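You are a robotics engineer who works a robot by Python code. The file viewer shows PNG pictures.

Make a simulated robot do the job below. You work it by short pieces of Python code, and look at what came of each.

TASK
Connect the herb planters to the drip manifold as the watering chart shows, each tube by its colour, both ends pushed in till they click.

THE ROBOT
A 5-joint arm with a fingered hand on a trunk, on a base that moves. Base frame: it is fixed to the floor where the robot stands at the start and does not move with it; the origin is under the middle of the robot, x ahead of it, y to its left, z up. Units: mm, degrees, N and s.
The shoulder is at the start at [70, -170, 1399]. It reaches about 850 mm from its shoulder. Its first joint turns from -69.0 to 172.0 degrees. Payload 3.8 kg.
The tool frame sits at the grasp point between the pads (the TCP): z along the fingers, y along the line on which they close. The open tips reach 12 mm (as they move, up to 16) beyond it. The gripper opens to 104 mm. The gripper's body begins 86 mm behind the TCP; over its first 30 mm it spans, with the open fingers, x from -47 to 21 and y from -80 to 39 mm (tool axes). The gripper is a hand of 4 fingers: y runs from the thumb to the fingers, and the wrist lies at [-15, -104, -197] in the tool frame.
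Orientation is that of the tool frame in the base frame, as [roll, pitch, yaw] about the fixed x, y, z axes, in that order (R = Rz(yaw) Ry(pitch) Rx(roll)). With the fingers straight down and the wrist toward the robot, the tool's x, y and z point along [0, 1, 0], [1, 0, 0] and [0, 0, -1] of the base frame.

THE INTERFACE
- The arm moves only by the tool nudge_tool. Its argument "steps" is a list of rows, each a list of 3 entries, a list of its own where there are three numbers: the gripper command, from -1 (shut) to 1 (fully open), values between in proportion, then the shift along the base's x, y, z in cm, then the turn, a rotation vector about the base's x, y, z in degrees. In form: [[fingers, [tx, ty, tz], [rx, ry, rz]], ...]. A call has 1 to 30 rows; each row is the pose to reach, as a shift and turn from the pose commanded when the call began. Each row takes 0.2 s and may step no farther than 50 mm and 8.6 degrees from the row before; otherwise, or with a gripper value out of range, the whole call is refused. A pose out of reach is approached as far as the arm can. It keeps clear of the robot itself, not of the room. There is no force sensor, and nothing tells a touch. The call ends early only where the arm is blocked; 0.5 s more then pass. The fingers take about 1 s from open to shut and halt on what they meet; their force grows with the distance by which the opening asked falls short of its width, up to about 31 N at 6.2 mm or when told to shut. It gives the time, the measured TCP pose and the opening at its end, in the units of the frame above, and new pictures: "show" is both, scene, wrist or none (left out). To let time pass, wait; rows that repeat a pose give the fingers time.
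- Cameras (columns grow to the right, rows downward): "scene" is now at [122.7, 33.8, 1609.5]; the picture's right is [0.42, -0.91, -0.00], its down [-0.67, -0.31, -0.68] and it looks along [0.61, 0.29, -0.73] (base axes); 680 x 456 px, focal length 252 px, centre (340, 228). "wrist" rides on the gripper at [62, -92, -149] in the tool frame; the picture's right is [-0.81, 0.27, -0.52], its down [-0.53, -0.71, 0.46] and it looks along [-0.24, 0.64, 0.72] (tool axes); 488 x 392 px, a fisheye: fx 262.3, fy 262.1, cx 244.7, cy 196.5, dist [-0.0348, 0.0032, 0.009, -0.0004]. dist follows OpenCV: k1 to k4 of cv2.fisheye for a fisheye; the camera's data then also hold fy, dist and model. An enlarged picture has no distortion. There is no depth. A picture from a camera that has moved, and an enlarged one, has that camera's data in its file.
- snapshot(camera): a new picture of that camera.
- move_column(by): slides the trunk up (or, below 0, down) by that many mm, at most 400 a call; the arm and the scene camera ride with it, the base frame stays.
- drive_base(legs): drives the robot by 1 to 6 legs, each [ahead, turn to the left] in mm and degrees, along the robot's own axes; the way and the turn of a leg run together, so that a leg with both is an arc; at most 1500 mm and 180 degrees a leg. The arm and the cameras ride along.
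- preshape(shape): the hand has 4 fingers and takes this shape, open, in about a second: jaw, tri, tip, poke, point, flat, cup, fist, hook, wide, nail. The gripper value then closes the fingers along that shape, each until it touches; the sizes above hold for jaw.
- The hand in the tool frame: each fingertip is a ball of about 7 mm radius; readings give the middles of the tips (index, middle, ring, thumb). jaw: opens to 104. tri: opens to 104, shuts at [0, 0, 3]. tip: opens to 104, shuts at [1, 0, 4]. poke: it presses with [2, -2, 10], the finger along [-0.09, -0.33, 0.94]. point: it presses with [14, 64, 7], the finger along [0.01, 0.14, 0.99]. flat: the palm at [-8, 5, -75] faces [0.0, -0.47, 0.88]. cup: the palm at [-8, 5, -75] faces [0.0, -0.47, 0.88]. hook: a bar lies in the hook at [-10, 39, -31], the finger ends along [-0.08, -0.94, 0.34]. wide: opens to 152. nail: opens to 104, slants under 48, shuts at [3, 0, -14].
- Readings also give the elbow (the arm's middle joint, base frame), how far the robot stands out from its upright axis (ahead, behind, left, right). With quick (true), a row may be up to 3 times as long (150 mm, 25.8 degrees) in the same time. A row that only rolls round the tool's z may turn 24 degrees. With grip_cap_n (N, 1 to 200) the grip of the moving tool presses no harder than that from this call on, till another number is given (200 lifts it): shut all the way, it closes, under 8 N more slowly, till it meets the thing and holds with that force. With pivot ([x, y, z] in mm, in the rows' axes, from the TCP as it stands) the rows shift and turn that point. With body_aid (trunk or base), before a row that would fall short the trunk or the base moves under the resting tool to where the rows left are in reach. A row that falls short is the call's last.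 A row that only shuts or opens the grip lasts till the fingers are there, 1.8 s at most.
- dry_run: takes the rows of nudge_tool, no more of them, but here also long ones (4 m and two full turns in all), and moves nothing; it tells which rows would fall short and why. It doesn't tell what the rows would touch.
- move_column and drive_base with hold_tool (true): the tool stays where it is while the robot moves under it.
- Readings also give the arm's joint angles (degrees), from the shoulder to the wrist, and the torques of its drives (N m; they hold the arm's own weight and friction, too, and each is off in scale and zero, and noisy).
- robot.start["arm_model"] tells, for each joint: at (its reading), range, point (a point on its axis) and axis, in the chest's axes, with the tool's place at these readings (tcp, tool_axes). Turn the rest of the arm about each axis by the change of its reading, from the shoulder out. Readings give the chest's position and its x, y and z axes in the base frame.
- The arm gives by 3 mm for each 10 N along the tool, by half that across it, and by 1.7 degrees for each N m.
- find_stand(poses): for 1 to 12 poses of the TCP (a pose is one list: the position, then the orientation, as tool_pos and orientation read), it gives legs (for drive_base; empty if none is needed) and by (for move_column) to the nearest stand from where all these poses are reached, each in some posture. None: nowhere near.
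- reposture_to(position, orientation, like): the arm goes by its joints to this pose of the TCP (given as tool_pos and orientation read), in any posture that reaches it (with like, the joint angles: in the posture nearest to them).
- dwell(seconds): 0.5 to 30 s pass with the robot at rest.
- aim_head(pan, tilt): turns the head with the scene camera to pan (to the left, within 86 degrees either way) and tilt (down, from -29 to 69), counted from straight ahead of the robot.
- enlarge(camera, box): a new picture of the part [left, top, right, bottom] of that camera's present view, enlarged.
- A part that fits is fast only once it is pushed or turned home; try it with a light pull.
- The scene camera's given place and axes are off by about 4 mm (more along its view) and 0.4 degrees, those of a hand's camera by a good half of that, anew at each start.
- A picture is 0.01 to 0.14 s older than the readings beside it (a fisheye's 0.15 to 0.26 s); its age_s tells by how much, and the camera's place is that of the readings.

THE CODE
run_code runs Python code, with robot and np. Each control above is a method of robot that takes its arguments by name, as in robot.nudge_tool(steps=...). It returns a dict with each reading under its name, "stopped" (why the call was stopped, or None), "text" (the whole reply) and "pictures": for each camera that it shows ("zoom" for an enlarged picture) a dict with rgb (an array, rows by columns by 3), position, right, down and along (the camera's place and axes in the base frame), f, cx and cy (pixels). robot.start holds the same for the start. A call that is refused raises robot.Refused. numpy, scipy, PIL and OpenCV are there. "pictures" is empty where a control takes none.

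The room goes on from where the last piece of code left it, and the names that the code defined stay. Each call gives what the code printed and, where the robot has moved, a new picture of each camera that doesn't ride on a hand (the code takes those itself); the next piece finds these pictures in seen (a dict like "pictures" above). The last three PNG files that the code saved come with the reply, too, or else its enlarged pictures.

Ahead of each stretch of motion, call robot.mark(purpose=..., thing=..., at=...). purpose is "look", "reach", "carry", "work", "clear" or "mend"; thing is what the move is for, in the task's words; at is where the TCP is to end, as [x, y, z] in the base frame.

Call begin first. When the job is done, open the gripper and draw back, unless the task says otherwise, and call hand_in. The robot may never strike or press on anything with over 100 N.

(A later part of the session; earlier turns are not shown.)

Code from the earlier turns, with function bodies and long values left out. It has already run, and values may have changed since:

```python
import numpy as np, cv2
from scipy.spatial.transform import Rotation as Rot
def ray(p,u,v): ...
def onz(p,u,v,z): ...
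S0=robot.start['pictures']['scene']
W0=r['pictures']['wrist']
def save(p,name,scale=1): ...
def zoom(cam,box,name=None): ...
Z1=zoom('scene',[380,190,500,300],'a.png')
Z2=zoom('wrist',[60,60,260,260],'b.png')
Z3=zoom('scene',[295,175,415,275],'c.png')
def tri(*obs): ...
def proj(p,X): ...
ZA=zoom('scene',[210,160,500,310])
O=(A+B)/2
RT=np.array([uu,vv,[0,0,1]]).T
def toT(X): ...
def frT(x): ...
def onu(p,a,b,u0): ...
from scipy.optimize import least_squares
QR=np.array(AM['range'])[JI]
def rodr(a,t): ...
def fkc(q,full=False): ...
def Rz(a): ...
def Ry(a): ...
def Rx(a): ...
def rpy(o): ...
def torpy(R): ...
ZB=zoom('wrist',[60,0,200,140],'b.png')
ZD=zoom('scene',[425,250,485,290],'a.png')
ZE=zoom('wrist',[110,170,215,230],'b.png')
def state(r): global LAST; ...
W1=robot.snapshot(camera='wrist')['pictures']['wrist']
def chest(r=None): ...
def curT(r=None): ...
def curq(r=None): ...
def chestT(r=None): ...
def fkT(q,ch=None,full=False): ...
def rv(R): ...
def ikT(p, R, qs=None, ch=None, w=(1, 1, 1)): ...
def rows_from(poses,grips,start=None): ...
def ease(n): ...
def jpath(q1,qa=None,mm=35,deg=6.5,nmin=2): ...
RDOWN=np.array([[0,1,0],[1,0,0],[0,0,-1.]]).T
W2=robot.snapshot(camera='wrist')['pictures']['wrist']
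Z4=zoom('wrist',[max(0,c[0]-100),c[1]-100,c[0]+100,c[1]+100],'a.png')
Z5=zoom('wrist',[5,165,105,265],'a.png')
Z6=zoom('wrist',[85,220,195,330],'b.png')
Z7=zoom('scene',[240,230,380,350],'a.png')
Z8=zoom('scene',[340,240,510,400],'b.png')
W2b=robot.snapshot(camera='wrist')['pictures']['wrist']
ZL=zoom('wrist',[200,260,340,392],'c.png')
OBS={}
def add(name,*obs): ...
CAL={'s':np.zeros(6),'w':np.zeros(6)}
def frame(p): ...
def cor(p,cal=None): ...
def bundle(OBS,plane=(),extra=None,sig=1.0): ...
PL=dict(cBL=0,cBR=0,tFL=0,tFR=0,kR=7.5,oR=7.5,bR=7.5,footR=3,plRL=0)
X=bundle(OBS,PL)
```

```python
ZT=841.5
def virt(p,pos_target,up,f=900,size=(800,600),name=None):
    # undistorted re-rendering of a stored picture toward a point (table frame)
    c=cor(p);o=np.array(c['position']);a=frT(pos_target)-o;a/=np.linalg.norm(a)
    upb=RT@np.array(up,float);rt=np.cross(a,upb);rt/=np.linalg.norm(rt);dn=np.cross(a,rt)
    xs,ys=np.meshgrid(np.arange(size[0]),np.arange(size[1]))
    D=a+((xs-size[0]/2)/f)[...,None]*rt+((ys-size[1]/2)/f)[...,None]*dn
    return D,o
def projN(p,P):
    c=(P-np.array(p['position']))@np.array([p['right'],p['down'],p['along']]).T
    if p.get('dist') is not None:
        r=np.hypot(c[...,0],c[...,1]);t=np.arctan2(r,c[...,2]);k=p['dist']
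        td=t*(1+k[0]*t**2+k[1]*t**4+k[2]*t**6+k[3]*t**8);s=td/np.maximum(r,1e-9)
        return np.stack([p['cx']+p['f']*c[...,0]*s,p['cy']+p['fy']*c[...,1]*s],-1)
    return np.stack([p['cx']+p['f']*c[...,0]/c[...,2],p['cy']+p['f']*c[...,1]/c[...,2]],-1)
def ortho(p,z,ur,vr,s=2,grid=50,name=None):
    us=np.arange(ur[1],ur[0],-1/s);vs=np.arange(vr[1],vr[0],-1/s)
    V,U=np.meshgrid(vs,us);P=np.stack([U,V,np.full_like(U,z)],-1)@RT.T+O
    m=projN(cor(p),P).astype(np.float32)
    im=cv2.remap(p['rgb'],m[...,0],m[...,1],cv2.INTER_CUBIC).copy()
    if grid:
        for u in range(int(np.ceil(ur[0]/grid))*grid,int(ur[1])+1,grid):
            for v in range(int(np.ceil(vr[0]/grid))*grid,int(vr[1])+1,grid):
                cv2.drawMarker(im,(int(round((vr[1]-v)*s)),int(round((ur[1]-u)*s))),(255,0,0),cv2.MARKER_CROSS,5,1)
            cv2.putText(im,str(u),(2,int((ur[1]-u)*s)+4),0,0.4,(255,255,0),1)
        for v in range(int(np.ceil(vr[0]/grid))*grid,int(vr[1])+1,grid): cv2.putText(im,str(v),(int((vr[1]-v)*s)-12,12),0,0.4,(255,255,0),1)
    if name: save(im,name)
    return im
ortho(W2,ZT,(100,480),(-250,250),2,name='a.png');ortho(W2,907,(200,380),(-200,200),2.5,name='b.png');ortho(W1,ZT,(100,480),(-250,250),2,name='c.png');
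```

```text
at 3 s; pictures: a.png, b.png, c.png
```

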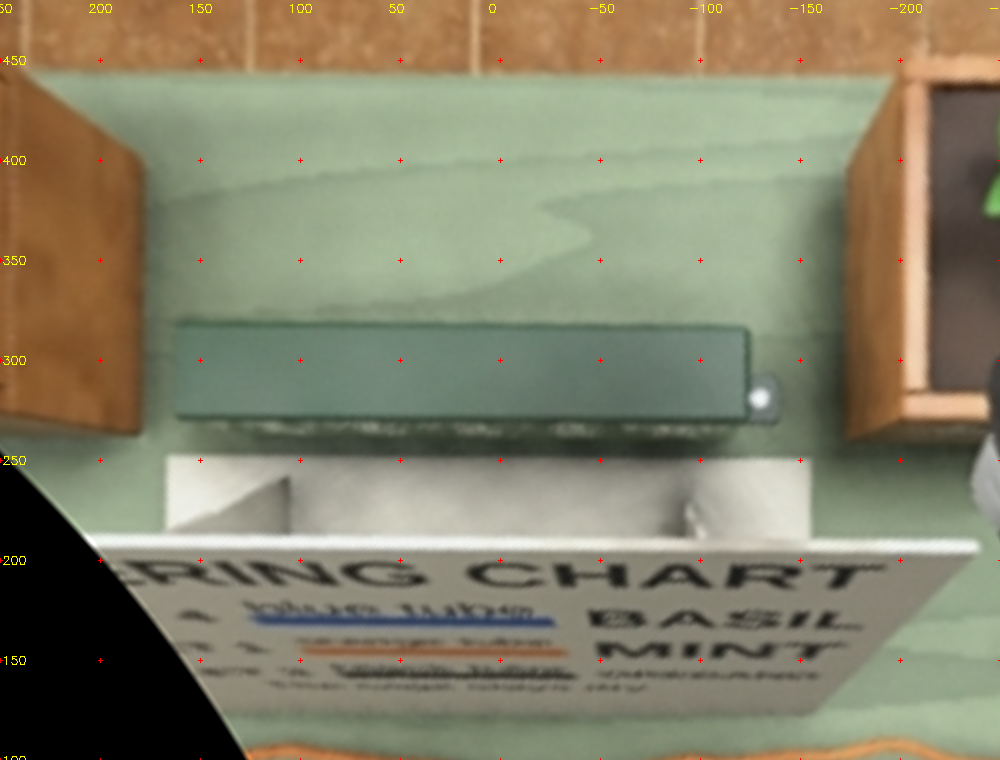

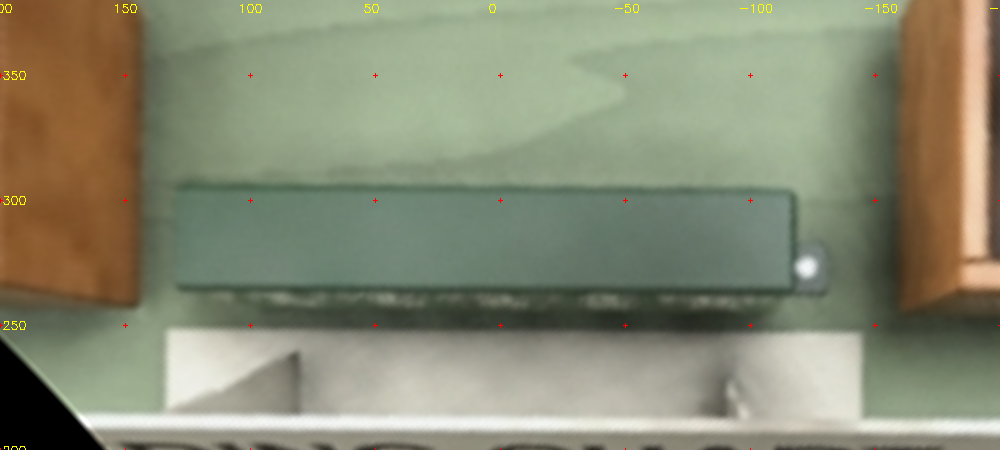

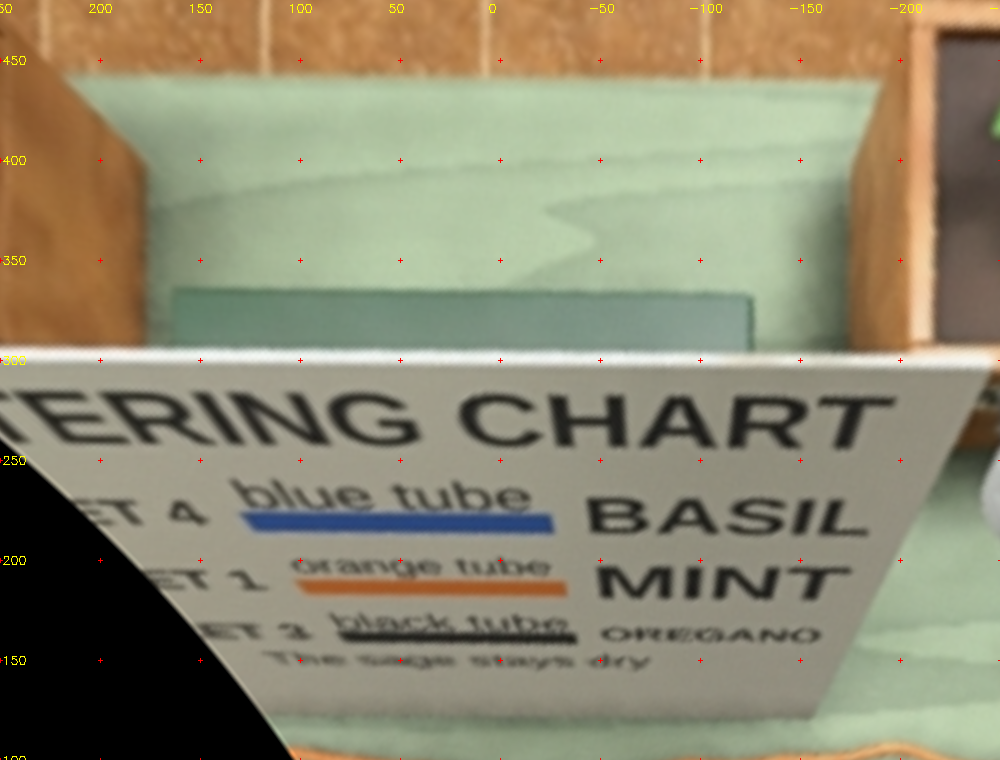

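```python
def chAt(u,v,h,z): return np.array([u,v,z],float),Rz(h)
LEAN=np.degrees(np.arctan2(213-123,1089-842));print(LEAN)
RC=Ry(LEAN)@RDOWN
PG=np.array([213,4,1089.])+RC[:,2]*24
print(PG)
for (bu,bv,h) in [(-301,17,0),(-301,17,10),(-301,17,18),(-301,17,25),(-260,60,8),(-260,100,5),(-260,100,8),(-260,160,0)]:
  for zc in (1440,1480):
    ch=chAt(bu,bv,h,zc)
    q,e1,e2=ikT(PG,RC,np.array([30,0,90,-100,0.]),ch,w=(1,0.01,1));R=fkT(q,ch)[1]
    out=[]
    for d in ([0,0,90],[190,0,90],[190,0,0]):
        q2,f1,f2=ikT(PG+d,R,q,ch);out.append((q2.round(0),round(np.linalg.norm(f1),1),rv(fkT(q2,ch)[1]@R.T).round(1)))
    print(bu,bv,h,zc,q.round(0),e2,*out[2],out[0][2],out[1][2])
```

```text
20.020347842305785
[ 204.8    4.  1066.5]
-301 17 0 1440 [  21.  -15.  102. -104.   12.] [ 0.  18.6 -0. ] [ 58. -10.  36. -73.  18.] 0.0 [-6.2 -1.9 -2.5] [ 2.2 -5.8 -0.9] [-6.1 -1.8 -2.4]
-301 17 0 1480 [ 18. -14.  97. -98.  11.] [ 0.  17.9 -0. ] [ 60. -10.  24. -63.  18.] 0.0 [-5.9 -2.4 -2.6] [1.1 0.2 0.3] [-5.6 -1.7 -2.2]
-301 17 10 1440 [  20.   -5.  108. -109.   16.] [ 0.  10.3 -0. ] [ 53.  -1.  49. -83.  16.] 0.0 [-4.1 -0.8 -1.3] [  3.4 -12.   -0.8] [-4.1 -0.8 -1.3]
-301 17 10 1480 [  17.   -5.  104. -102.   16.] [ 0.  10.1 -0. ] [ 52.  -1.  41. -75.  16.] 0.0 [-3.9 -0.8 -1.2] [ 1.4 -3.9 -0.1] [-3.9 -0.8 -1.2]
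-301 17 18 1440 [  18.    3.  112. -113.   19.] [ 0.   2.9 -0. ] [ 48.   7.  57. -89.  15.] 0.0 [-2.7 -0.5 -0.7] [  4.5 -16.6   0.5] [-2.7 -0.4 -0.7]
-301 17 18 1480 [  15.    3.  108. -105.   19.] [ 0.   3.1 -0. ] [ 47.   7.  51. -82.  16.] 0.0 [-2.7 -0.5 -0.7] [ 2.2 -8.6  0.3] [-2.9 -0.5 -0.8]
-301 17 25 1440 [  15.   10.  116. -115.   22.] [-1.8 -3.6 -0.1] [ 43.  14.  66. -93.  15.] 0.0 [-2.  -0.4 -0.5] [  5.1 -18.3   2.5] [-2.  -0.3 -0.5]
-301 17 25 1480 [  12.   10.  111. -109.   22.] [-0.  -3.7  0. ] [ 43.  13.  58. -86.  16.] 0.0 [-1.8 -0.3 -0.4] [  3.1 -12.3   1.7] [-2.2 -0.3 -0.5]
-260 60 8 1440 [  14.   -3.  117. -114.   12.] [ 0.   7.3 -0. ] [ 44.  -0.  66. -92.  12.] 0.0 [-3.2 -0.5 -0.9] [  3.6 -17.3  -1.1] [-3.2 -0.5 -0.9]
-260 60 8 1480 [  11.   -3.  113. -106.   12.] [ 0.   7.1 -0. ] [ 42.  -0.  61. -86.  12.] 0.0 [-3.1 -0.4 -0.9] [ 2.  -9.2 -0.4] [-3.1 -0.4 -0.8]
-260 100 5 1440 [  15.   -2.  116. -114.    7.] [ 0.  4. -0.] [ 45.   0.  64. -92.   7.] 0.0 [-1.9 -0.2 -0.5] [  2.2 -18.4  -0.7] [-1.9 -0.2 -0.5]
-260 100 5 1480 [  12.   -2.  112. -106.    7.] [ 0.   3.9 -0. ] [ 44.   0.  58. -85.   7.] 0.0 [-1.8 -0.1 -0.5] [  1.3 -10.1  -0.3] [-1.8 -0.1 -0.5]
-260 100 8 1440 [  14.    1.  118. -115.    9.] [-0.2  1.3 -0. ] [ 44.   3.  67. -93.   7.] 0.0 [-1.4 -0.1 -0.4] [  2.4 -19.3   0.1] [-1.4 -0.1 -0.4]
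-260 100 8 1480 [  11.    1.  113. -107.    9.] [ 0.   1.4 -0. ] [ 42.   3.  61. -87.   7.] 0.0 [-1.4 -0.1 -0.4] [  1.3 -11.2   0.1] [-1.5 -0.1 -0.4]
-260 160 0 1440 [  17.    0.  113. -114.   -0.] [ 0.  -0.2  0. ] [ 48.   0.  58. -89.  -0.] 0.0 [ 0.1 -0.   0. ] [ -0.  -18.3  -0.1] [ 0.1 -0.   0. ]
-260 160 0 1480 [  14.    0.  109. -106.   -0.] [ 0.  -0.2  0. ] [ 47.   0.  52. -82.  -0.] 0.0 [ 0.1 -0.   0. ] [-0.  -9.9  0. ] [ 0.1 -0.   0. ]
at 3 s; pictures: none, as the robot has not moved
```

```python
def ikaxis(p,at,aw,ch,qs):
    # TCP at p, tool-frame axis 'at' along table direction aw
    def f(q):
        P,Q=fkT(q,ch); return np.r_[(P-p),200*(Q@at-aw)]
    s=least_squares(f,np.clip(qs,QR[:,0]+.6,QR[:,1]-.6),bounds=(QR[:,0]+.5,QR[:,1]-.5))
    return s.x,np.linalg.norm(s.fun)
def axT(s,tau): return np.array([s*np.cos(np.radians(tau)),0,np.sin(np.radians(tau))])
def rollof(R): return np.degrees(np.arcsin(-R[2,1]))   # + : fingers lower than thumb
U=np.array([1.,0,0]);V=np.array([0,1.,0]);Zz=np.array([0,0,1.])
for tau in (15,30):
  at=axT(1,tau);print('tau',tau)
  for (bu,bv,h) in [(-301,17,18),(-301,17,35),(-250,160,0),(-250,160,20),(-250,300,0),(-250,300,20),(-200,400,0),(-200,400,-20)]:
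    ch=chAt(bu,bv,h,1400);o=[]
    for p in ([70,400,850],[92,295,850],[45,252,850]):
        q,e=ikaxis(np.array(p,float),at,V,ch,np.array([10,0,100,-90,0.]));o.append('%5.0f%s'%(rollof(fkT(q,ch)[1]),'!' if e>1 else ' '))
    o.append('|')
    for p in ([240,3,877],[240,90,877],[240,383,877]):
        q,e=ikaxis(np.array(p,float),at,U,ch,np.array([20,0,70,-60,90.]));o.append('%5.0f%s'%(rollof(fkT(q,ch)[1]),'!' if e>1 else ' '))
    print(bu,bv,h,*o,q.round(0))
```

```text
tau 15
-301 17 18    45!    53     58  |    38     47     65! [ 45. -22.  15. -37. 132.]
-301 17 35    47     41     42  |    25     34     61  [ 30. -11.  52. -58. 140.]
-250 160 0    66!    69!    76  |    36     45     59! [ 26. -22.  46. -65. 105.]
-250 160 20    59     47     45  |    22     32     62  [ 10. -18.  80. -70. 122.]
-250 300 0    73     56     32! |    22     30     59  [  8. -21.  82. -77. 102.]
-250 300 20    43      8      2  |     7     16     49  [  3.  -6.  96. -84. 120.]
-200 400 0    68     32!    36! |    11     19     51  [ -2. -13.  99. -86.  99.]
-200 400 -20    86!    19     36  |    25     33     59! [  7. -22.  80. -85.  82.]
tau 30
-301 17 18    43!    44!    46! |    46     55     75! [ 46. -22.   3. -12. 144.]
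-301 17 35    40     29     28  |    36     47     76  [ 21. -13.  57. -38. 152.]
-250 160 0    65!    61!    57! |    39     49     62! [ 20. -22.  51. -54. 112.]
-250 160 20    49!    11!    14! |    30     40     71  [  2. -20.  82. -52. 131.]
-250 300 0    55!    31!    35! |    24     33     63! [  0. -22.  86. -63. 109.]
-250 300 20    11!   -44!   -45! |    15     24     57  [ -5.  -7.  99. -67. 130.]
-200 400 0    38!    34!    37! |    14     22     55  [-10. -15. 103. -70. 106.]
-200 400 -20    84     65!    68! |    22     31     58! [  1. -22.  85. -75.  88.]
at 3 s; pictures: none, as the robot has not moved
```

```python
for (bu,bv,h,zc) in [(-301,17,15,1435),(-320,14,15,1420),(-330,12,15,1410),(-330,12,18,1415)]:
    ch=chAt(bu,bv,h,zc)
    q,e1,e2=ikT(PG,RC,np.array([30,0,90,-100,0.]),ch,w=(1,0.01,1));R=fkT(q,ch)[1]
    print(bu,bv,h,zc,q,e2)
    q2,f1,f2=ikT(PG-RC[:,2]*45,R,q,ch);print('  pre',q2,f2)
    for d,z2,dh in (([0,0,1487-zc],1487,0),([10,0,100],1487,0),([100,0,100],1487,0),([195,0,100],1487,0),([195,0,100],1487,-3),([195,0,0],1387,-3)):
        c2=chAt(bu,bv,h+dh,z2)
        q2,f1,f2=ikT(PG+d,R,q,c2);print('  ',d,dh,q2.round(0),round(np.linalg.norm(f1),1),rv(fkT(q2,c2)[1]@R.T).round(1))
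```

```text
-301 17 15 1435 [  19.3   -0.1  110.9 -112.6   17.8] [ 0.   5.8 -0. ]
  pre [  22.8    0.4  114.9 -115.    17.7] [-4.9  0.8 -0.7]
   [0, 0, 52] 0 [  19.   -0.  111. -113.   18.] 0.0 [0. 0. 0.]
   [10, 0, 100] 0 [  22.    0.  118. -115.   18.] 0.0 [ 1.4 -6.7 -0. ]
   [100, 0, 100] 0 [  38.    2.   90. -110.   17.] 0.0 [-2.3 -0.5 -0.6]
   [195, 0, 100] 0 [ 54.   4.  58. -94.  15.] 0.0 [-3.2 -0.5 -0.9]
   [195, 0, 100] -3 [ 56.   1.  53. -92.  14.] 0.0 [-1.7 -0.3 -0.5]
   [195, 0, 0] -3 [ 56.   1.  53. -92.  14.] 0.0 [-1.7 -0.3 -0.5]
-320 14 15 1420 [  23.5    0.1  107.7 -113.6   17.6] [ 0.   5.5 -0. ]
  pre [  26.5    0.6  112.1 -115.    17.4] [-5.8  1.  -0.9]
   [0, 0, 67] 0 [  24.    0.  108. -114.   18.] 0.0 [0. 0. 0.]
   [10, 0, 100] 0 [  26.    0.  112. -115.   17.] 0.0 [ 0.9 -4.5  0. ]
   [100, 0, 100] 0 [  40.    3.   84. -107.   17.] 0.0 [-2.1 -0.5 -0.6]
   [195, 0, 100] 0 [ 59.   4.  47. -89.  15.] 0.0 [-2.8 -0.4 -0.8]
   [195, 0, 100] -3 [ 61.   1.  42. -86.  14.] 0.0 [-1.5 -0.3 -0.4]
   [195, 0, 0] -3 [ 61.   1.  42. -86.  14.] 0.0 [-1.5 -0.3 -0.4]
-330 12 15 1410 [  25.9    0.2  106.1 -114.4   17.5] [ 0.   5.4 -0. ]
  pre [  28.5    0.7  110.9 -115.    17.3] [-6.6  1.2 -1.1]
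   [0, 0, 77] 0 [  26.    0.  106. -114.   18.] 0.0 [0. 0. 0.]
   [10, 0, 100] 0 [  28.    0.  108. -115.   17.] 0.0 [ 0.5 -3.2  0. ]
   [100, 0, 100] 0 [  42.    3.   81. -106.   16.] 0.0 [-2.  -0.5 -0.6]
   [195, 0, 100] 0 [ 62.   4.  41. -85.  15.] 0.0 [-2.6 -0.4 -0.7]
   [195, 0, 100] -3 [ 65.   1.  34. -82.  14.] 0.0 [-1.4 -0.2 -0.4]
   [195, 0, 0] -3 [ 65.   1.  34. -82.  14.] 0.0 [-1.4 -0.2 -0.4]
-330 12 18 1415 [  24.7    3.3  107.3 -115.    18.3] [-0.1  2.5 -0. ]
  pre [  26.7    4.   112.9 -115.    17.9] [-7.5  1.3 -1.2]
   [0, 0, 72] 0 [  25.    3.  107. -115.   18.] 0.0 [ 0. -0.  0.]
   [10, 0, 100] 0 [  26.    4.  111. -115.   18.] 0.0 [ 1.  -5.1  0.3]
   [100, 0, 100] 0 [  41.    6.   83. -107.   16.] 0.0 [-1.8 -0.4 -0.5]
   [195, 0, 100] 0 [ 60.   7.  45. -88.  14.] 0.0 [-1.9 -0.2 -0.5]
   [195, 0, 100] -3 [ 62.   4.  40. -85.  13.] 0.0 [-0.4 -0.1 -0.1]
   [195, 0, 0] -3 [ 62.   4.  40. -85.  13.] 0.0 [-0.4 -0.1 -0.1]
at 3 s; pictures: none, as the robot has not moved
```

```python
def mark(purpose,thing,pT): robot.mark(purpose=purpose,thing=thing,at=[round(float(x),1) for x in frT(pT)])
def snap(cam,name=None,scale=1):
    p=robot.snapshot(camera=cam)['pictures'][cam];p['cam']=cam[0]
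    if name: save(p,name,scale)
    return p
def zoomat(cam,PT,half,name=None,base=None):
    b=base or snap(cam);c=proj(cor(b),frT(PT));H,Wd=b['rgb'].shape[:2]
    hx,hy=(half*1.49,half) if cam=='scene' else (half,half)
    x0=np.clip(c[0]-hx,0,Wd-2*hx);y0=np.clip(c[1]-hy,0,H-2*hy)
    p=zoom(cam,[round(x0),round(y0),round(x0+2*hx),round(y0+2*hy)],name);p['cam']=cam[0];p['B']=frame(b)
    return p
mark('reach','watering chart',PG)
r=robot.drive_base(legs=[[-35,18.8]]);state(r)
r=robot.aim_head(pan=-20,tilt=52);state(r)
q,e1,e2=ikT(PG,RC,np.array([30,0,90,-100,0.]),w=(1,0.01,1));print(q,e1,e2)
W3=snap('wrist','w.png',2)
```

```text
stopped None | TCP(T) [ 268.3   56.3 1159.6] rpy(T) [-169.9   -0.1  109. ] w 103.9 | base [-338.4   12.5] 19.0 chestz 1398.7 q [  42.1   -0.1   99.9 -115.     0. ] t 4.7
stopped None | TCP(T) [ 268.6   55.8 1159.4] rpy(T) [-169.9   -0.1  109. ] w 103.9 | base [-338.4   12.5] 19.0 chestz 1397.9 q [  42.1   -0.1   99.9 -115.     0. ] t 6.2
[  24.8    4.4  110.6 -115.    19. ] [ 0.  0. -0.] [-3.7  2.8 -0.1]
at 6 s; pictures: scene, w.png
```

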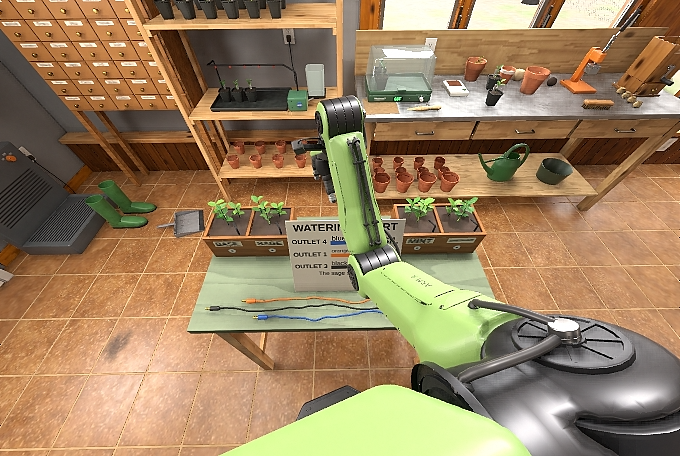

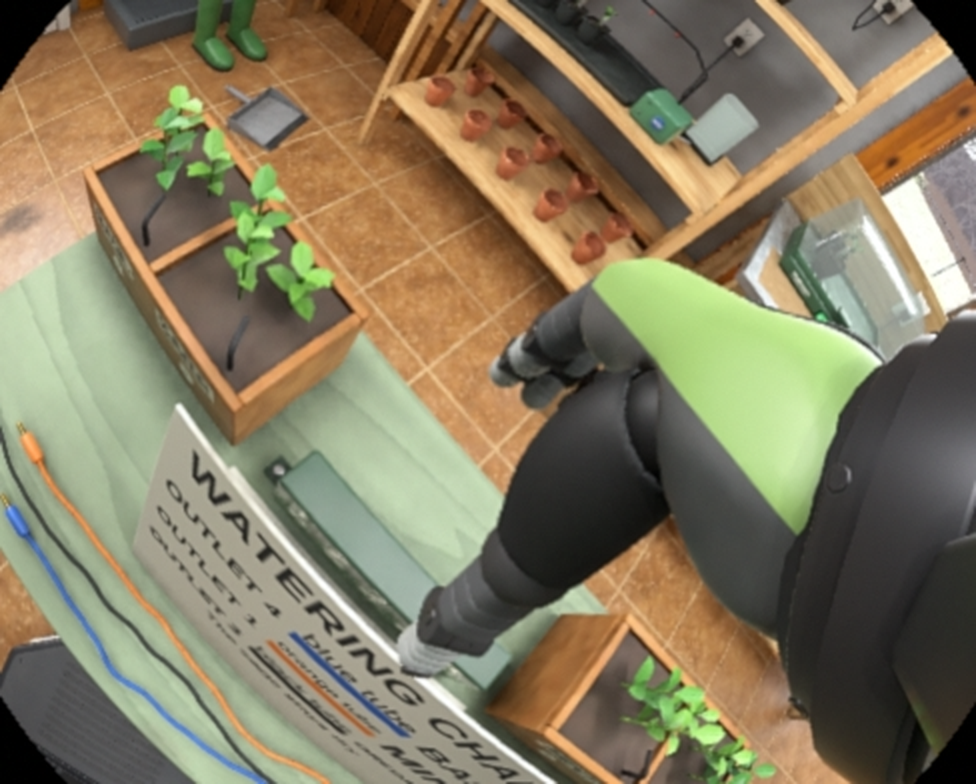

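```python
Z9=zoomat('wrist',[213,160,1089],45,'a.png',W3)
Z10=zoomat('wrist',[80,300,850],45,'b.png',W3)
S1=snap('scene')
Z11=zoomat('scene',[160,310,860],50,'c.png',S1)
for n in ('cTL','cBL'): print(n,proj(cor(Z9),X[n]))
for n in ('basil','sage','cTL','cBL','tFL'): print(n,proj(cor(Z11),X[n]))
```

```text
cTL [272.5 224.4]
cBL [126.5 532.1]
basil [260.5  96.1]
sage [443.5  92.4]
cTL [501.7 -40.3]
cBL [548.1 281.9]
tFL [ 55.4 460.9]
at 6 s; pictures: a.png, b.png, c.png
```

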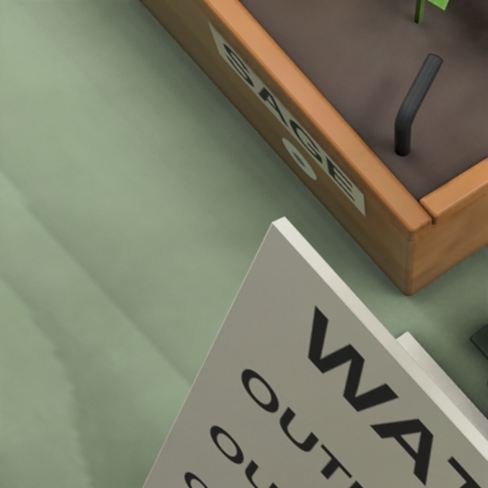

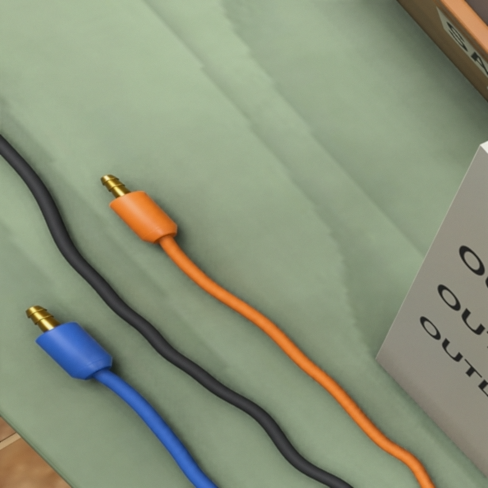

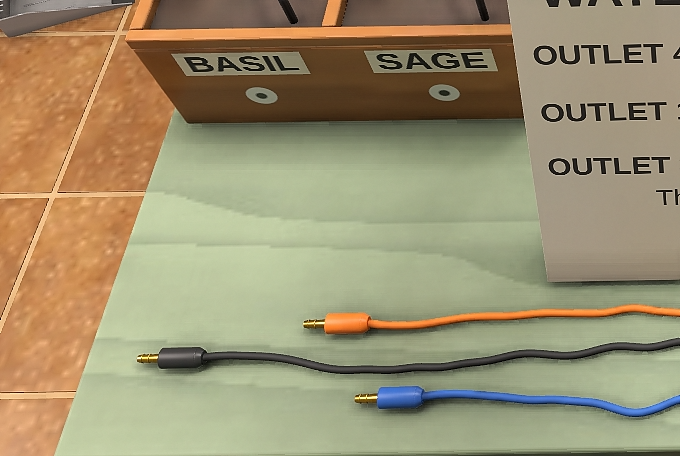

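```python
add('cTL',(Z9,273,222));add('sage',(Z9,299,158.5),(Z11,444.5,92.5));add('basil',(Z11,261.7,95.5));add('cBL',(Z10,376,358),(Z11,547,281))
add('oL',(Z10,105,179),(Z11,303,324),(Z7,296,290));add('bL',(Z10,32,310),(Z11,355,399),(Z7,311,367));add('kL',(Z11,137,359),(Z7,177,262),(ZA,54,312))
PL.update(oL=7.5,bL=7.5,kL=7.5)
X=bundle(OBS,PL)
for n in X: print(n,toT(X[n]),[round(float(np.linalg.norm(proj(cor(p),X[n])-[a,b])),1) for p,a,b in OBS[n]])
def run(poses,grips,start=None,check=True,**kw):
    rows=rows_from(poses,grips,start)
    if check:
        d=robot.dry_run(steps=rows)['text']
        if 'every row is in reach' not in d:
            print('DRY:',d);return None
    r=robot.nudge_tool(steps=rows,**kw);state(r);return r
PG=(toT(X['cTL'])+toT(X['cTR']))/2+RC[:,2]*27+RC[:,1]*1.5;print(PG)
mark('reach','watering chart',PG)
r=robot.move_column(by=22);state(r)
qg,e1,e2=ikT(PG,RC,np.array([30,0,90,-100,0.]),w=(1,0.01,1));print(qg,e1,e2);RG=fkT(qg)[1]
qp,e1,e2=ikT(PG+[8,0,48],RG,qg);print(qp,e1,e2)
```

```text
cost 12.41921645908301 cal [-0.46, 2.22, 2.49, 0.16, -0.02, 0.16, 0.77, 0.16, 2.82, 0.07, 0.01, -0.01] ztable 840.7369712620158
basil [259.7 383.3 880. ] [0.2, 0.6, 0.5]
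sage [260.5 248.4 878.6] [0.4, 0.5, 0.5, 0.6, 0.9]
mint [ 261.6 -247.1  875.2] [0.2, 0.3, 0.2, 0.1]
oreg [ 264.2 -385.6  872.2] [0.0, 0.0]
cTL [ 213.   163.2 1089.4] [0.1, 0.6, 0.2, 0.9]
cTR [ 214.6 -157.  1086.7] [1.3, 0.7, 1.1, 1.6, 2.5]
cBL [125.6 164.2 841. ] [1.0, 1.2, 0.4, 3.4, 1.0]
cBR [ 124.6 -156.7  841.1] [0.7, 1.2, 1.6, 0.3, 2.2]
pTR [ 259.7 -451.6  952.6] [1.4, 0.4, 1.8]
tFL [ 11.6 466.6 840.8] [0.3, 0.2]
tFR [   7.2 -463.4  840.7] [0.1, 0.1]
kR [  70.7 -260.1  848.1] [0.5, 0.1, 1.4]
oR [  94.6 -365.6  848.2] [0.4, 0.3]
bR [  50.3 -410.5  848.3] [0.9, 0.6]
footR [ 249.7 -157.1  843.7] [2.5, 0.8, 0.7]
plRL [ 260.5 -175.6  840.6] [0.6, 0.3]
oL [ 95.4 325.6 848.1] [3.6, 0.5, 1.3]
bL [ 44.4 281.  848. ] [4.0, 0.4, 0.8]
kL [ 73.4 431.3 848.2] [0.6, 0.5, 0.2]
[ 206.     3.1 1062.2]
stopped None | TCP(T) [ 268.6   55.2 1180. ] rpy(T) [-169.9   -0.1  108.9] w 103.9 | base [-338.4   12.5] 19.0 chestz 1417.9 q [  42.3   -0.1   99.9 -115.3    0. ] t 7.2
[  24.7    4.3  105.6 -113.7   18.5] [ 0. -0.  0.] [ 0.   1.6 -0. ]
[  25.9    4.9  113.8 -115.    18.1] [ 0.  0. -0.] [-8.   1.5 -1.4]
at 7 s; pictures: scene
```

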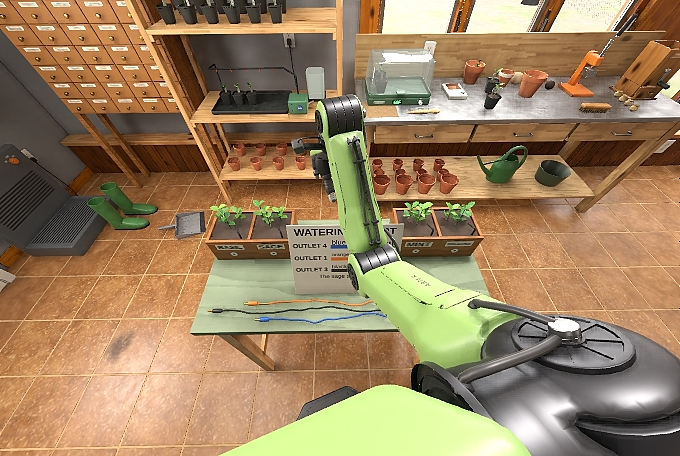

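```python
from scipy.interpolate import PchipInterpolator
def qspline(qs,mm=32,deg=6.0,nmin=3):
    qs=np.array(qs);ps=[fkT(q) for q in qs]
    d=np.r_[0,np.cumsum([max(np.linalg.norm(a[0]-b[0]),5*np.linalg.norm(rv(a[1]@b[1].T)),1) for a,b in zip(ps,ps[1:])])]
    f=PchipInterpolator(d/d[-1],qs)
    for n in range(nmin,200):
        Q=f(ease(n));P=[ps[0]]+[fkT(q) for q in Q]
        if max(np.linalg.norm(a[0]-b[0]) for a,b in zip(P,P[1:]))<=mm and max(np.linalg.norm(rv(a[1]@b[1].T)) for a,b in zip(P,P[1:]))<=deg: return P[1:],Q
qp[3]=-114.5
ps,Q=qspline([curq(),qp,qg],mm=25)
for p,R in ps: print(p,'thumb',p+R@[0,-40,10],'fing',p+R@[0,40,10])
g=np.linspace(1,0.1,len(ps))
r=run(ps,g,fkT(curq()))
W=snap('wrist','w.png',2)
```

```text
[ 261.6   44.9 1172.1] thumb [ 222.    33.9 1168.7] fing [ 297.9   55.3 1155.7]
[ 251.1   33.3 1160.2] thumb [ 210.8   25.3 1156.5] fing [ 288.3   41.2 1144.1]
[ 239.3   21.7 1145.4] thumb [ 198.5   16.8 1141.9] fing [ 276.8   27.1 1129.2]
[ 228.   12. 1130.] thumb [ 187.     9.7 1127.1] fing [ 265.6   15.2 1113.3]
[ 219.5    5.7 1117.1] thumb [ 178.3    5.  1114.9] fing [ 256.8    7.4 1099.7]
[ 214.9    3.4 1108.7] thumb [ 173.7    3.2 1107.1] fing [ 252.     4.7 1090.8]
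[ 211.7    2.4 1093.9] thumb [ 170.5    2.4 1094. ] fing [ 248.1    3.3 1074.4]
[ 208.6    2.2 1076. ] thumb [ 167.5    2.4 1078.4] fing [ 243.8    2.8 1054.5]
[ 206.     3.1 1062.2] thumb [ 165.     3.4 1066.5] fing [ 240.1    3.4 1039.1]
stopped None | TCP(T) [ 205.7    4.2 1063.2] rpy(T) [-160.    -1.5   89.4] w 59.3 | base [-338.4   12.5] 19.0 chestz 1418.0 q [  24.8    4.2  105.5 -113.7   18.4] t 9.5
at 9 s; pictures: scene, w.png
```

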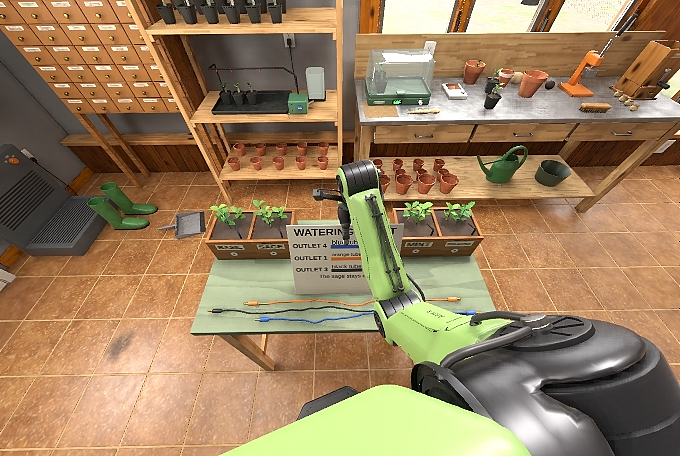

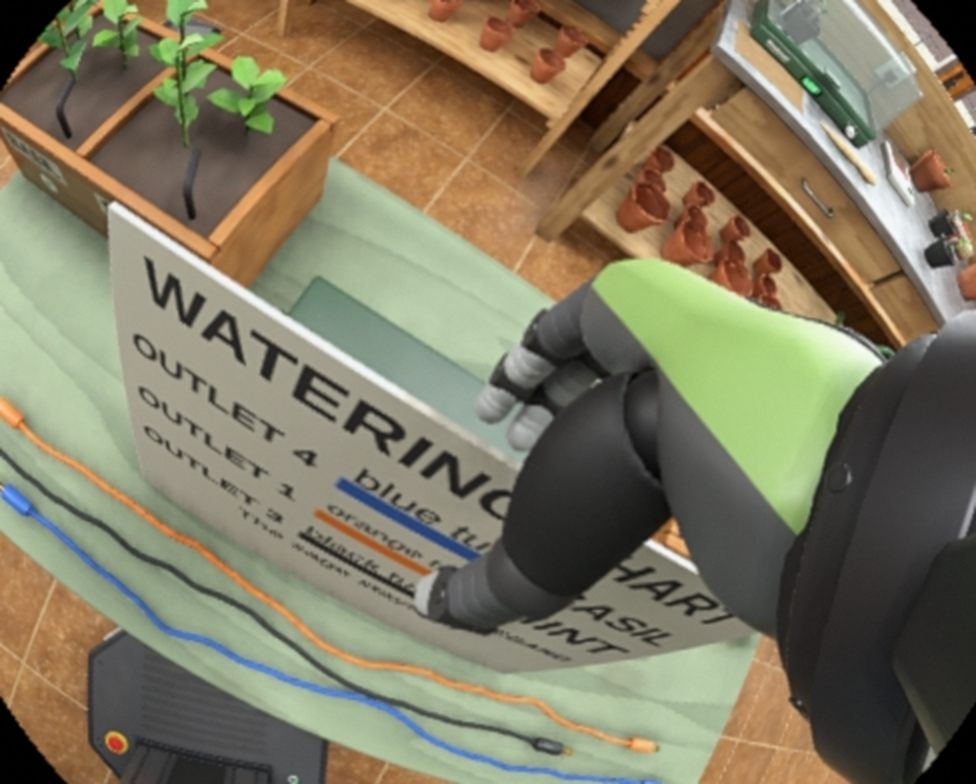

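```python
print(LAST['fingertips'],LAST['joint torques'])
r=robot.nudge_tool(steps=[[-1,[0,0,0],[0,0,0]]]);state(r);print(r['fingertips'],r['joint torques'])
W4=snap('wrist','a.png',2)
mark('carry','watering chart',PG+[195,0,0])
r=robot.move_column(by=12);state(r);print(r['fingertips'],r['joint torques'])
W5=snap('wrist','w.png',2)
```

```text
[[6.1, 35.7, 3.5], [-10.8, 35.7, 4.1], [-26.9, 36.7, -0.5], [-0.4, -36.8, 3.4]] [12.28, 1.64, 0.21, 4.59, -0.01, 0.4, 0.07]
stopped None | TCP(T) [ 205.5    5.1 1062.6] rpy(T) [-160.1   -1.7   89.4] w 0.1 | base [-338.4   12.5] 19.0 chestz 1417.9 q [  24.7    4.2  105.6 -113.5   18.4] t 12.9
[[6.7, 3.9, 4.1], [-11.1, 4.0, 2.4], [-27.5, 1.5, 1.5], [0.6, -7.7, 2.8]] [13.5, 1.98, -0.15, 5.01, -0.02, 0.38, 0.14]
stopped None | TCP(T) [ 206.1    3.4 1075.2] rpy(T) [-160.1   -1.6   89.5] w 0.1 | base [-338.4   12.5] 19.0 chestz 1431.2 q [  24.6    4.2  105.6 -113.5   18.4] t 13.8
[[5.6, 4.4, 5.0], [-11.1, 4.0, 2.4], [-27.0, 0.6, -0.1], [1.1, -6.5, 2.6]] [13.86, 1.6, -0.19, 5.43, 0.02, 0.42, 0.13]
at 14 s; pictures: scene, a.png, w.png
```

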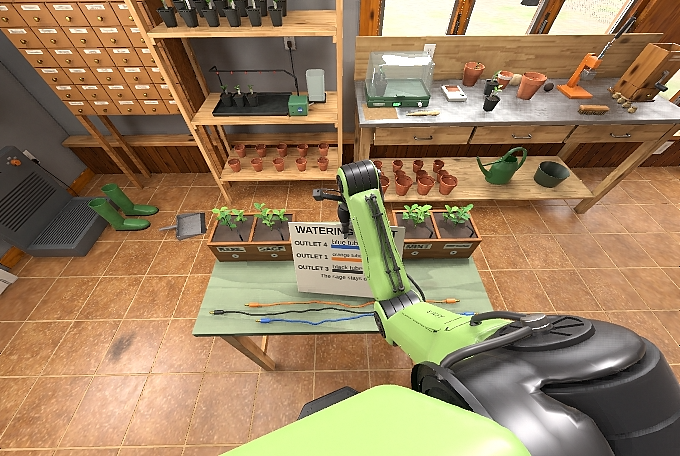

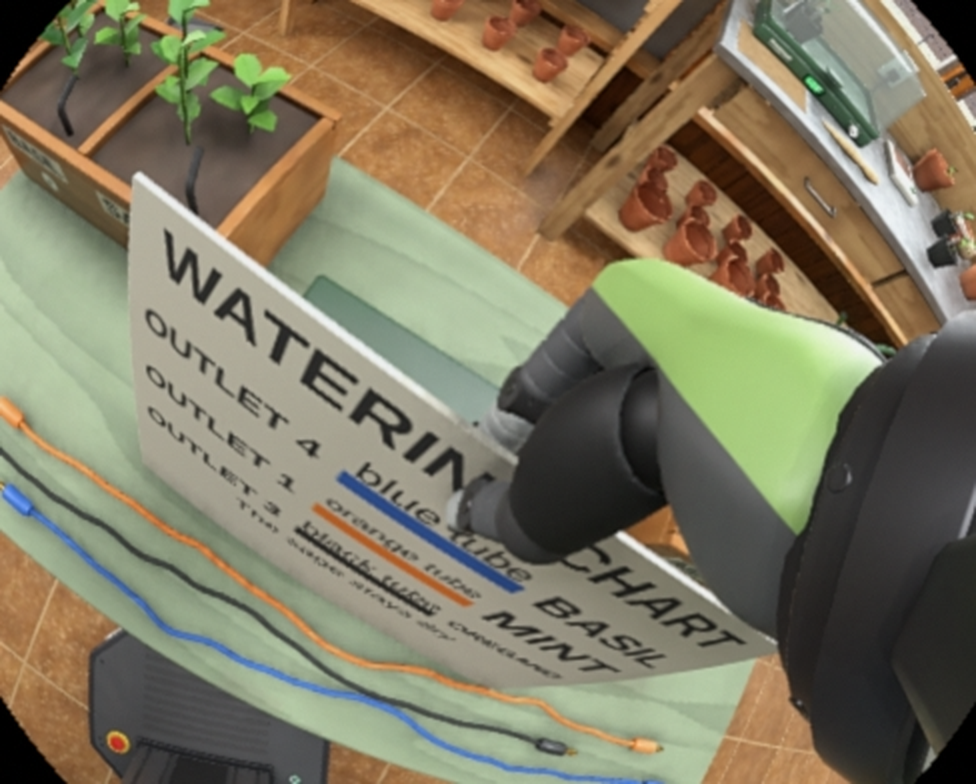

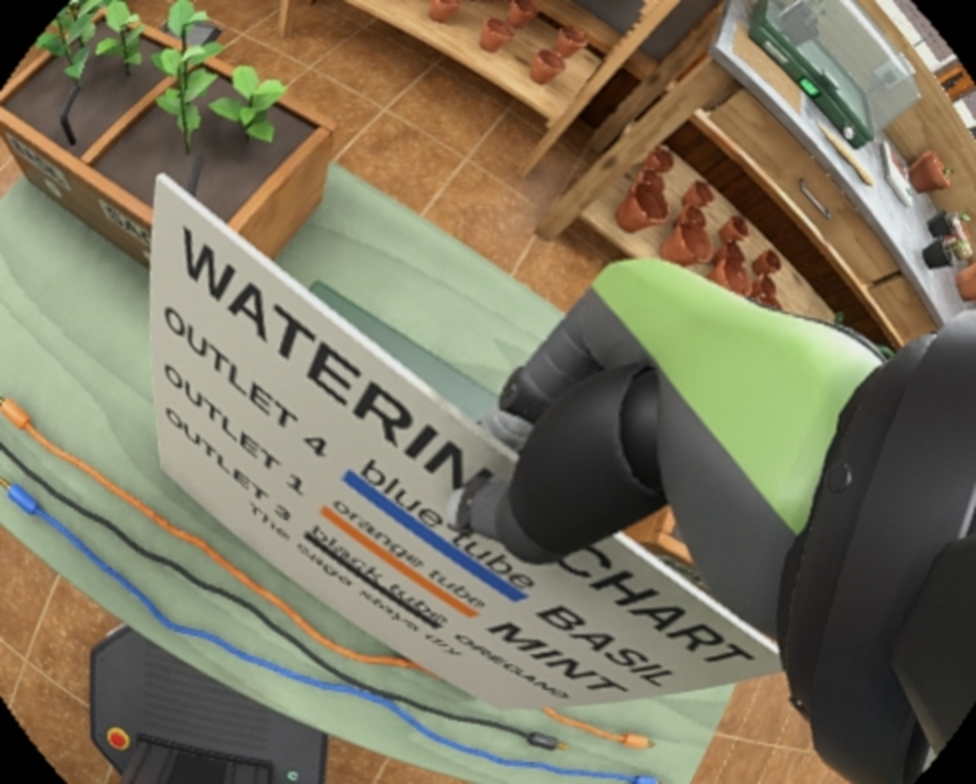

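```python
# chart model, frame: origin at middle of bottom front edge, axes as table frame at the start
C0=np.array([124.5,3.5,841.])
TLc=np.array([88.5,160.5,247.5]);nC=np.cross([0,1,0],[88.5,0,247.5]);nC/=np.linalg.norm(nC)
def onchart(p,a,b):
    o,d=ray(cor(p),a,b);o=toT(o)-C0;d=RT.T@d;return o-d*(o@nC)/(d@nC)
CM={n:onchart(Z3,*ab) for n,ab in dict(TL=(113,80),TR=(564,81),BL=(134,386),BR=(528,386),bTL=(279.5,166),bTR=(406,166),bBL=(280,181),bBR=(405.5,181),kBL=(280,286),kBR=(400,286)).items()}
print(CM)
ZT=841.
# texture of the chart for image alignment
sl=np.array([88.5,0,247.5]);SL=np.linalg.norm(sl);sl/=SL
def chart_rect(p,pos,R,s=1.5,m=15):
    a=np.arange(SL+m,-m,-1/s);b=np.arange(160.5+m,-160.5-m,-1/s);Bv,Av=np.meshgrid(b,a)
    P=((Av[...,None]*sl+Bv[...,None]*V)@R.T+pos)@RT.T+O
    mm=projN(cor(p),P).astype(np.float32)
    return cv2.remap(p['rgb'],mm[...,0],mm[...,1],cv2.INTER_CUBIC)
def fitchart(obs,x0=None):
    def f(x):
        R=Rot.from_rotvec(np.radians(x[3:])).as_matrix()
        return np.concatenate([(proj(cor(p),frT(x[:3]+R@CM[n]))-[a,b]) for p,n,a,b in obs])
    s=least_squares(f,np.r_[C0,0,0,0] if x0 is None else x0);print('chart',s.x,'res',np.abs(s.fun).max())
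    return s.x[:3],Rot.from_rotvec(np.radians(s.x[3:])).as_matrix()
ob=[(W5,n,a/2-.25,b/2-.25) for n,a,b in [('TL',157,176),('BL',161,467),('BR',503,708),('bTL',349,470),('bBL',342,480),('bTR',528,594),('bBR',521,603)]]
cp,cR=fitchart(ob)
FOOT=np.array([[0,160.5,0],[0,-160.5,0],[126,-160.5,0],[126,160.5,0.]])
print(FOOT@cR.T+cp)
save(np.hstack([chart_rect(Z3,C0,np.eye(3)),chart_rect(W5,cp,cR)]),'a.png')
S2=snap('scene');Z=zoomat('scene',[160,0,930],60,'b.png',S2)
```

```text
{'TL': array([ 88.5, 159.8, 247.5]), 'TR': array([  87.9, -159.3,  245.9]), 'BL': array([  0.6, 160.1,   1.8]), 'BR': array([   0.3, -159.9,    0.8]), 'bTL': array([ 66.1,  42. , 184.8]), 'bTR': array([ 66. , -50.9, 184.5]), 'bBL': array([ 62. ,  41.6, 173.4]), 'bBR': array([ 61.9, -51.1, 173.1]), 'kBL': array([32. , 41.6, 89.4]), 'kBR': array([ 31.9, -51.4,  89.1])}
chart [117.2  -2.4 856.8  -4.3   1.9  -7.6] res 2.183378596707769
[[ 138.1  156.3  844.5]
 [  96.3 -161.   869.2]
 [ 221.1 -177.8  865.5]
 [ 263.   139.5  840.9]]
at 14 s; pictures: a.png, b.png
```

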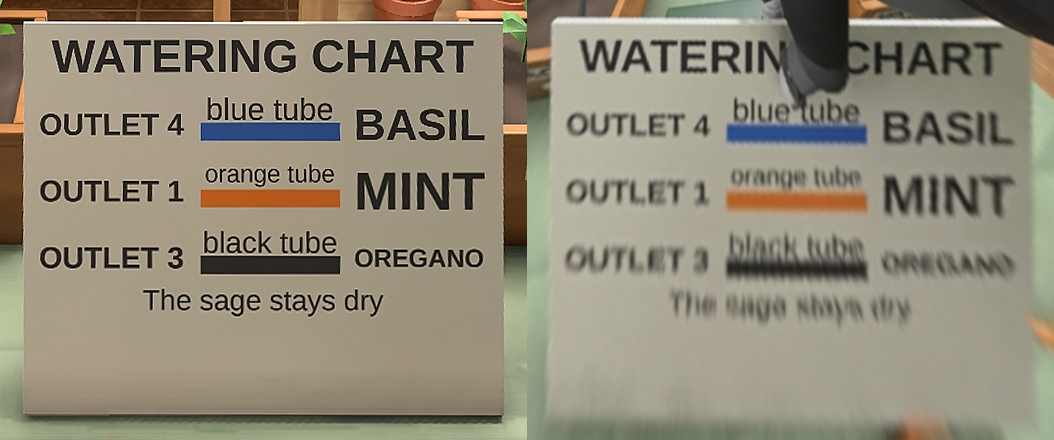

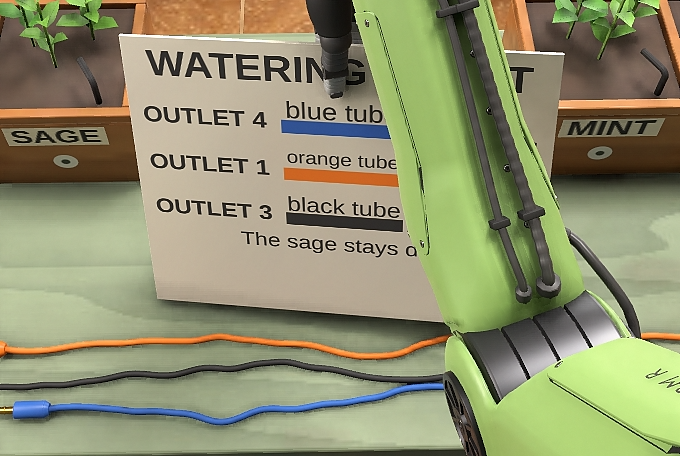

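```python
def relpose(cp,cR,r=None):
    p,R=curT(r);return R.T@(cp-p),R.T@cR
rel=relpose(cp,cR)
r=robot.move_column(by=54);state(r);print(r['fingertips'],r['joint torques'],r['trunk travel left (down, up)'])
W6=snap('wrist','w.png',2);S3=snap('scene');Z=zoomat('scene',[160,0,990],65,'b.png',S3)
p,R=curT();cp=p+R@rel[0];cR=R@rel[1]
print({n:(proj(cor(W6),frT(cp+cR@CM[n]))*2).round(0) for n in CM})
print({n:(proj(cor(Z),frT(cp+cR@CM[n]))).round(0) for n in CM})
```

```text
stopped None | TCP(T) [ 206.7    4.1 1128.8] rpy(T) [-160.1   -1.6   89.4] w 0.1 | base [-338.4   12.5] 19.0 chestz 1486.7 q [  24.6    4.3  105.4 -113.3   18.4] t 15.1
[[5.6, 4.4, 5.0], [-11.0, 2.2, 1.8], [-27.0, 0.3, 0.5], [1.1, -6.5, 2.6]] [13.38, 1.14, 0.27, 5.84, -0.01, 0.43, 0.08] [-939.0, 1.0]
{'TL': array([156., 176.]), 'TR': array([796., 666.]), 'BL': array([163., 469.]), 'BR': array([501., 707.]), 'bTL': array([350., 468.]), 'bTR': array([531., 596.]), 'bBL': array([343., 480.]), 'bBR': array([516., 601.]), 'kBL': array([305., 537.]), 'kBR': array([437., 628.])}
{'TL': array([137.,  55.]), 'TR': array([547.,  73.]), 'BL': array([175., 296.]), 'BR': array([520., 323.]), 'bTL': array([287., 131.]), 'bTR': array([401., 137.]), 'bBL': array([289., 144.]), 'bBR': array([401., 150.]), 'kBL': array([294., 228.]), 'kBR': array([400., 235.])}
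at 15 s; pictures: scene, w.png, b.png
```

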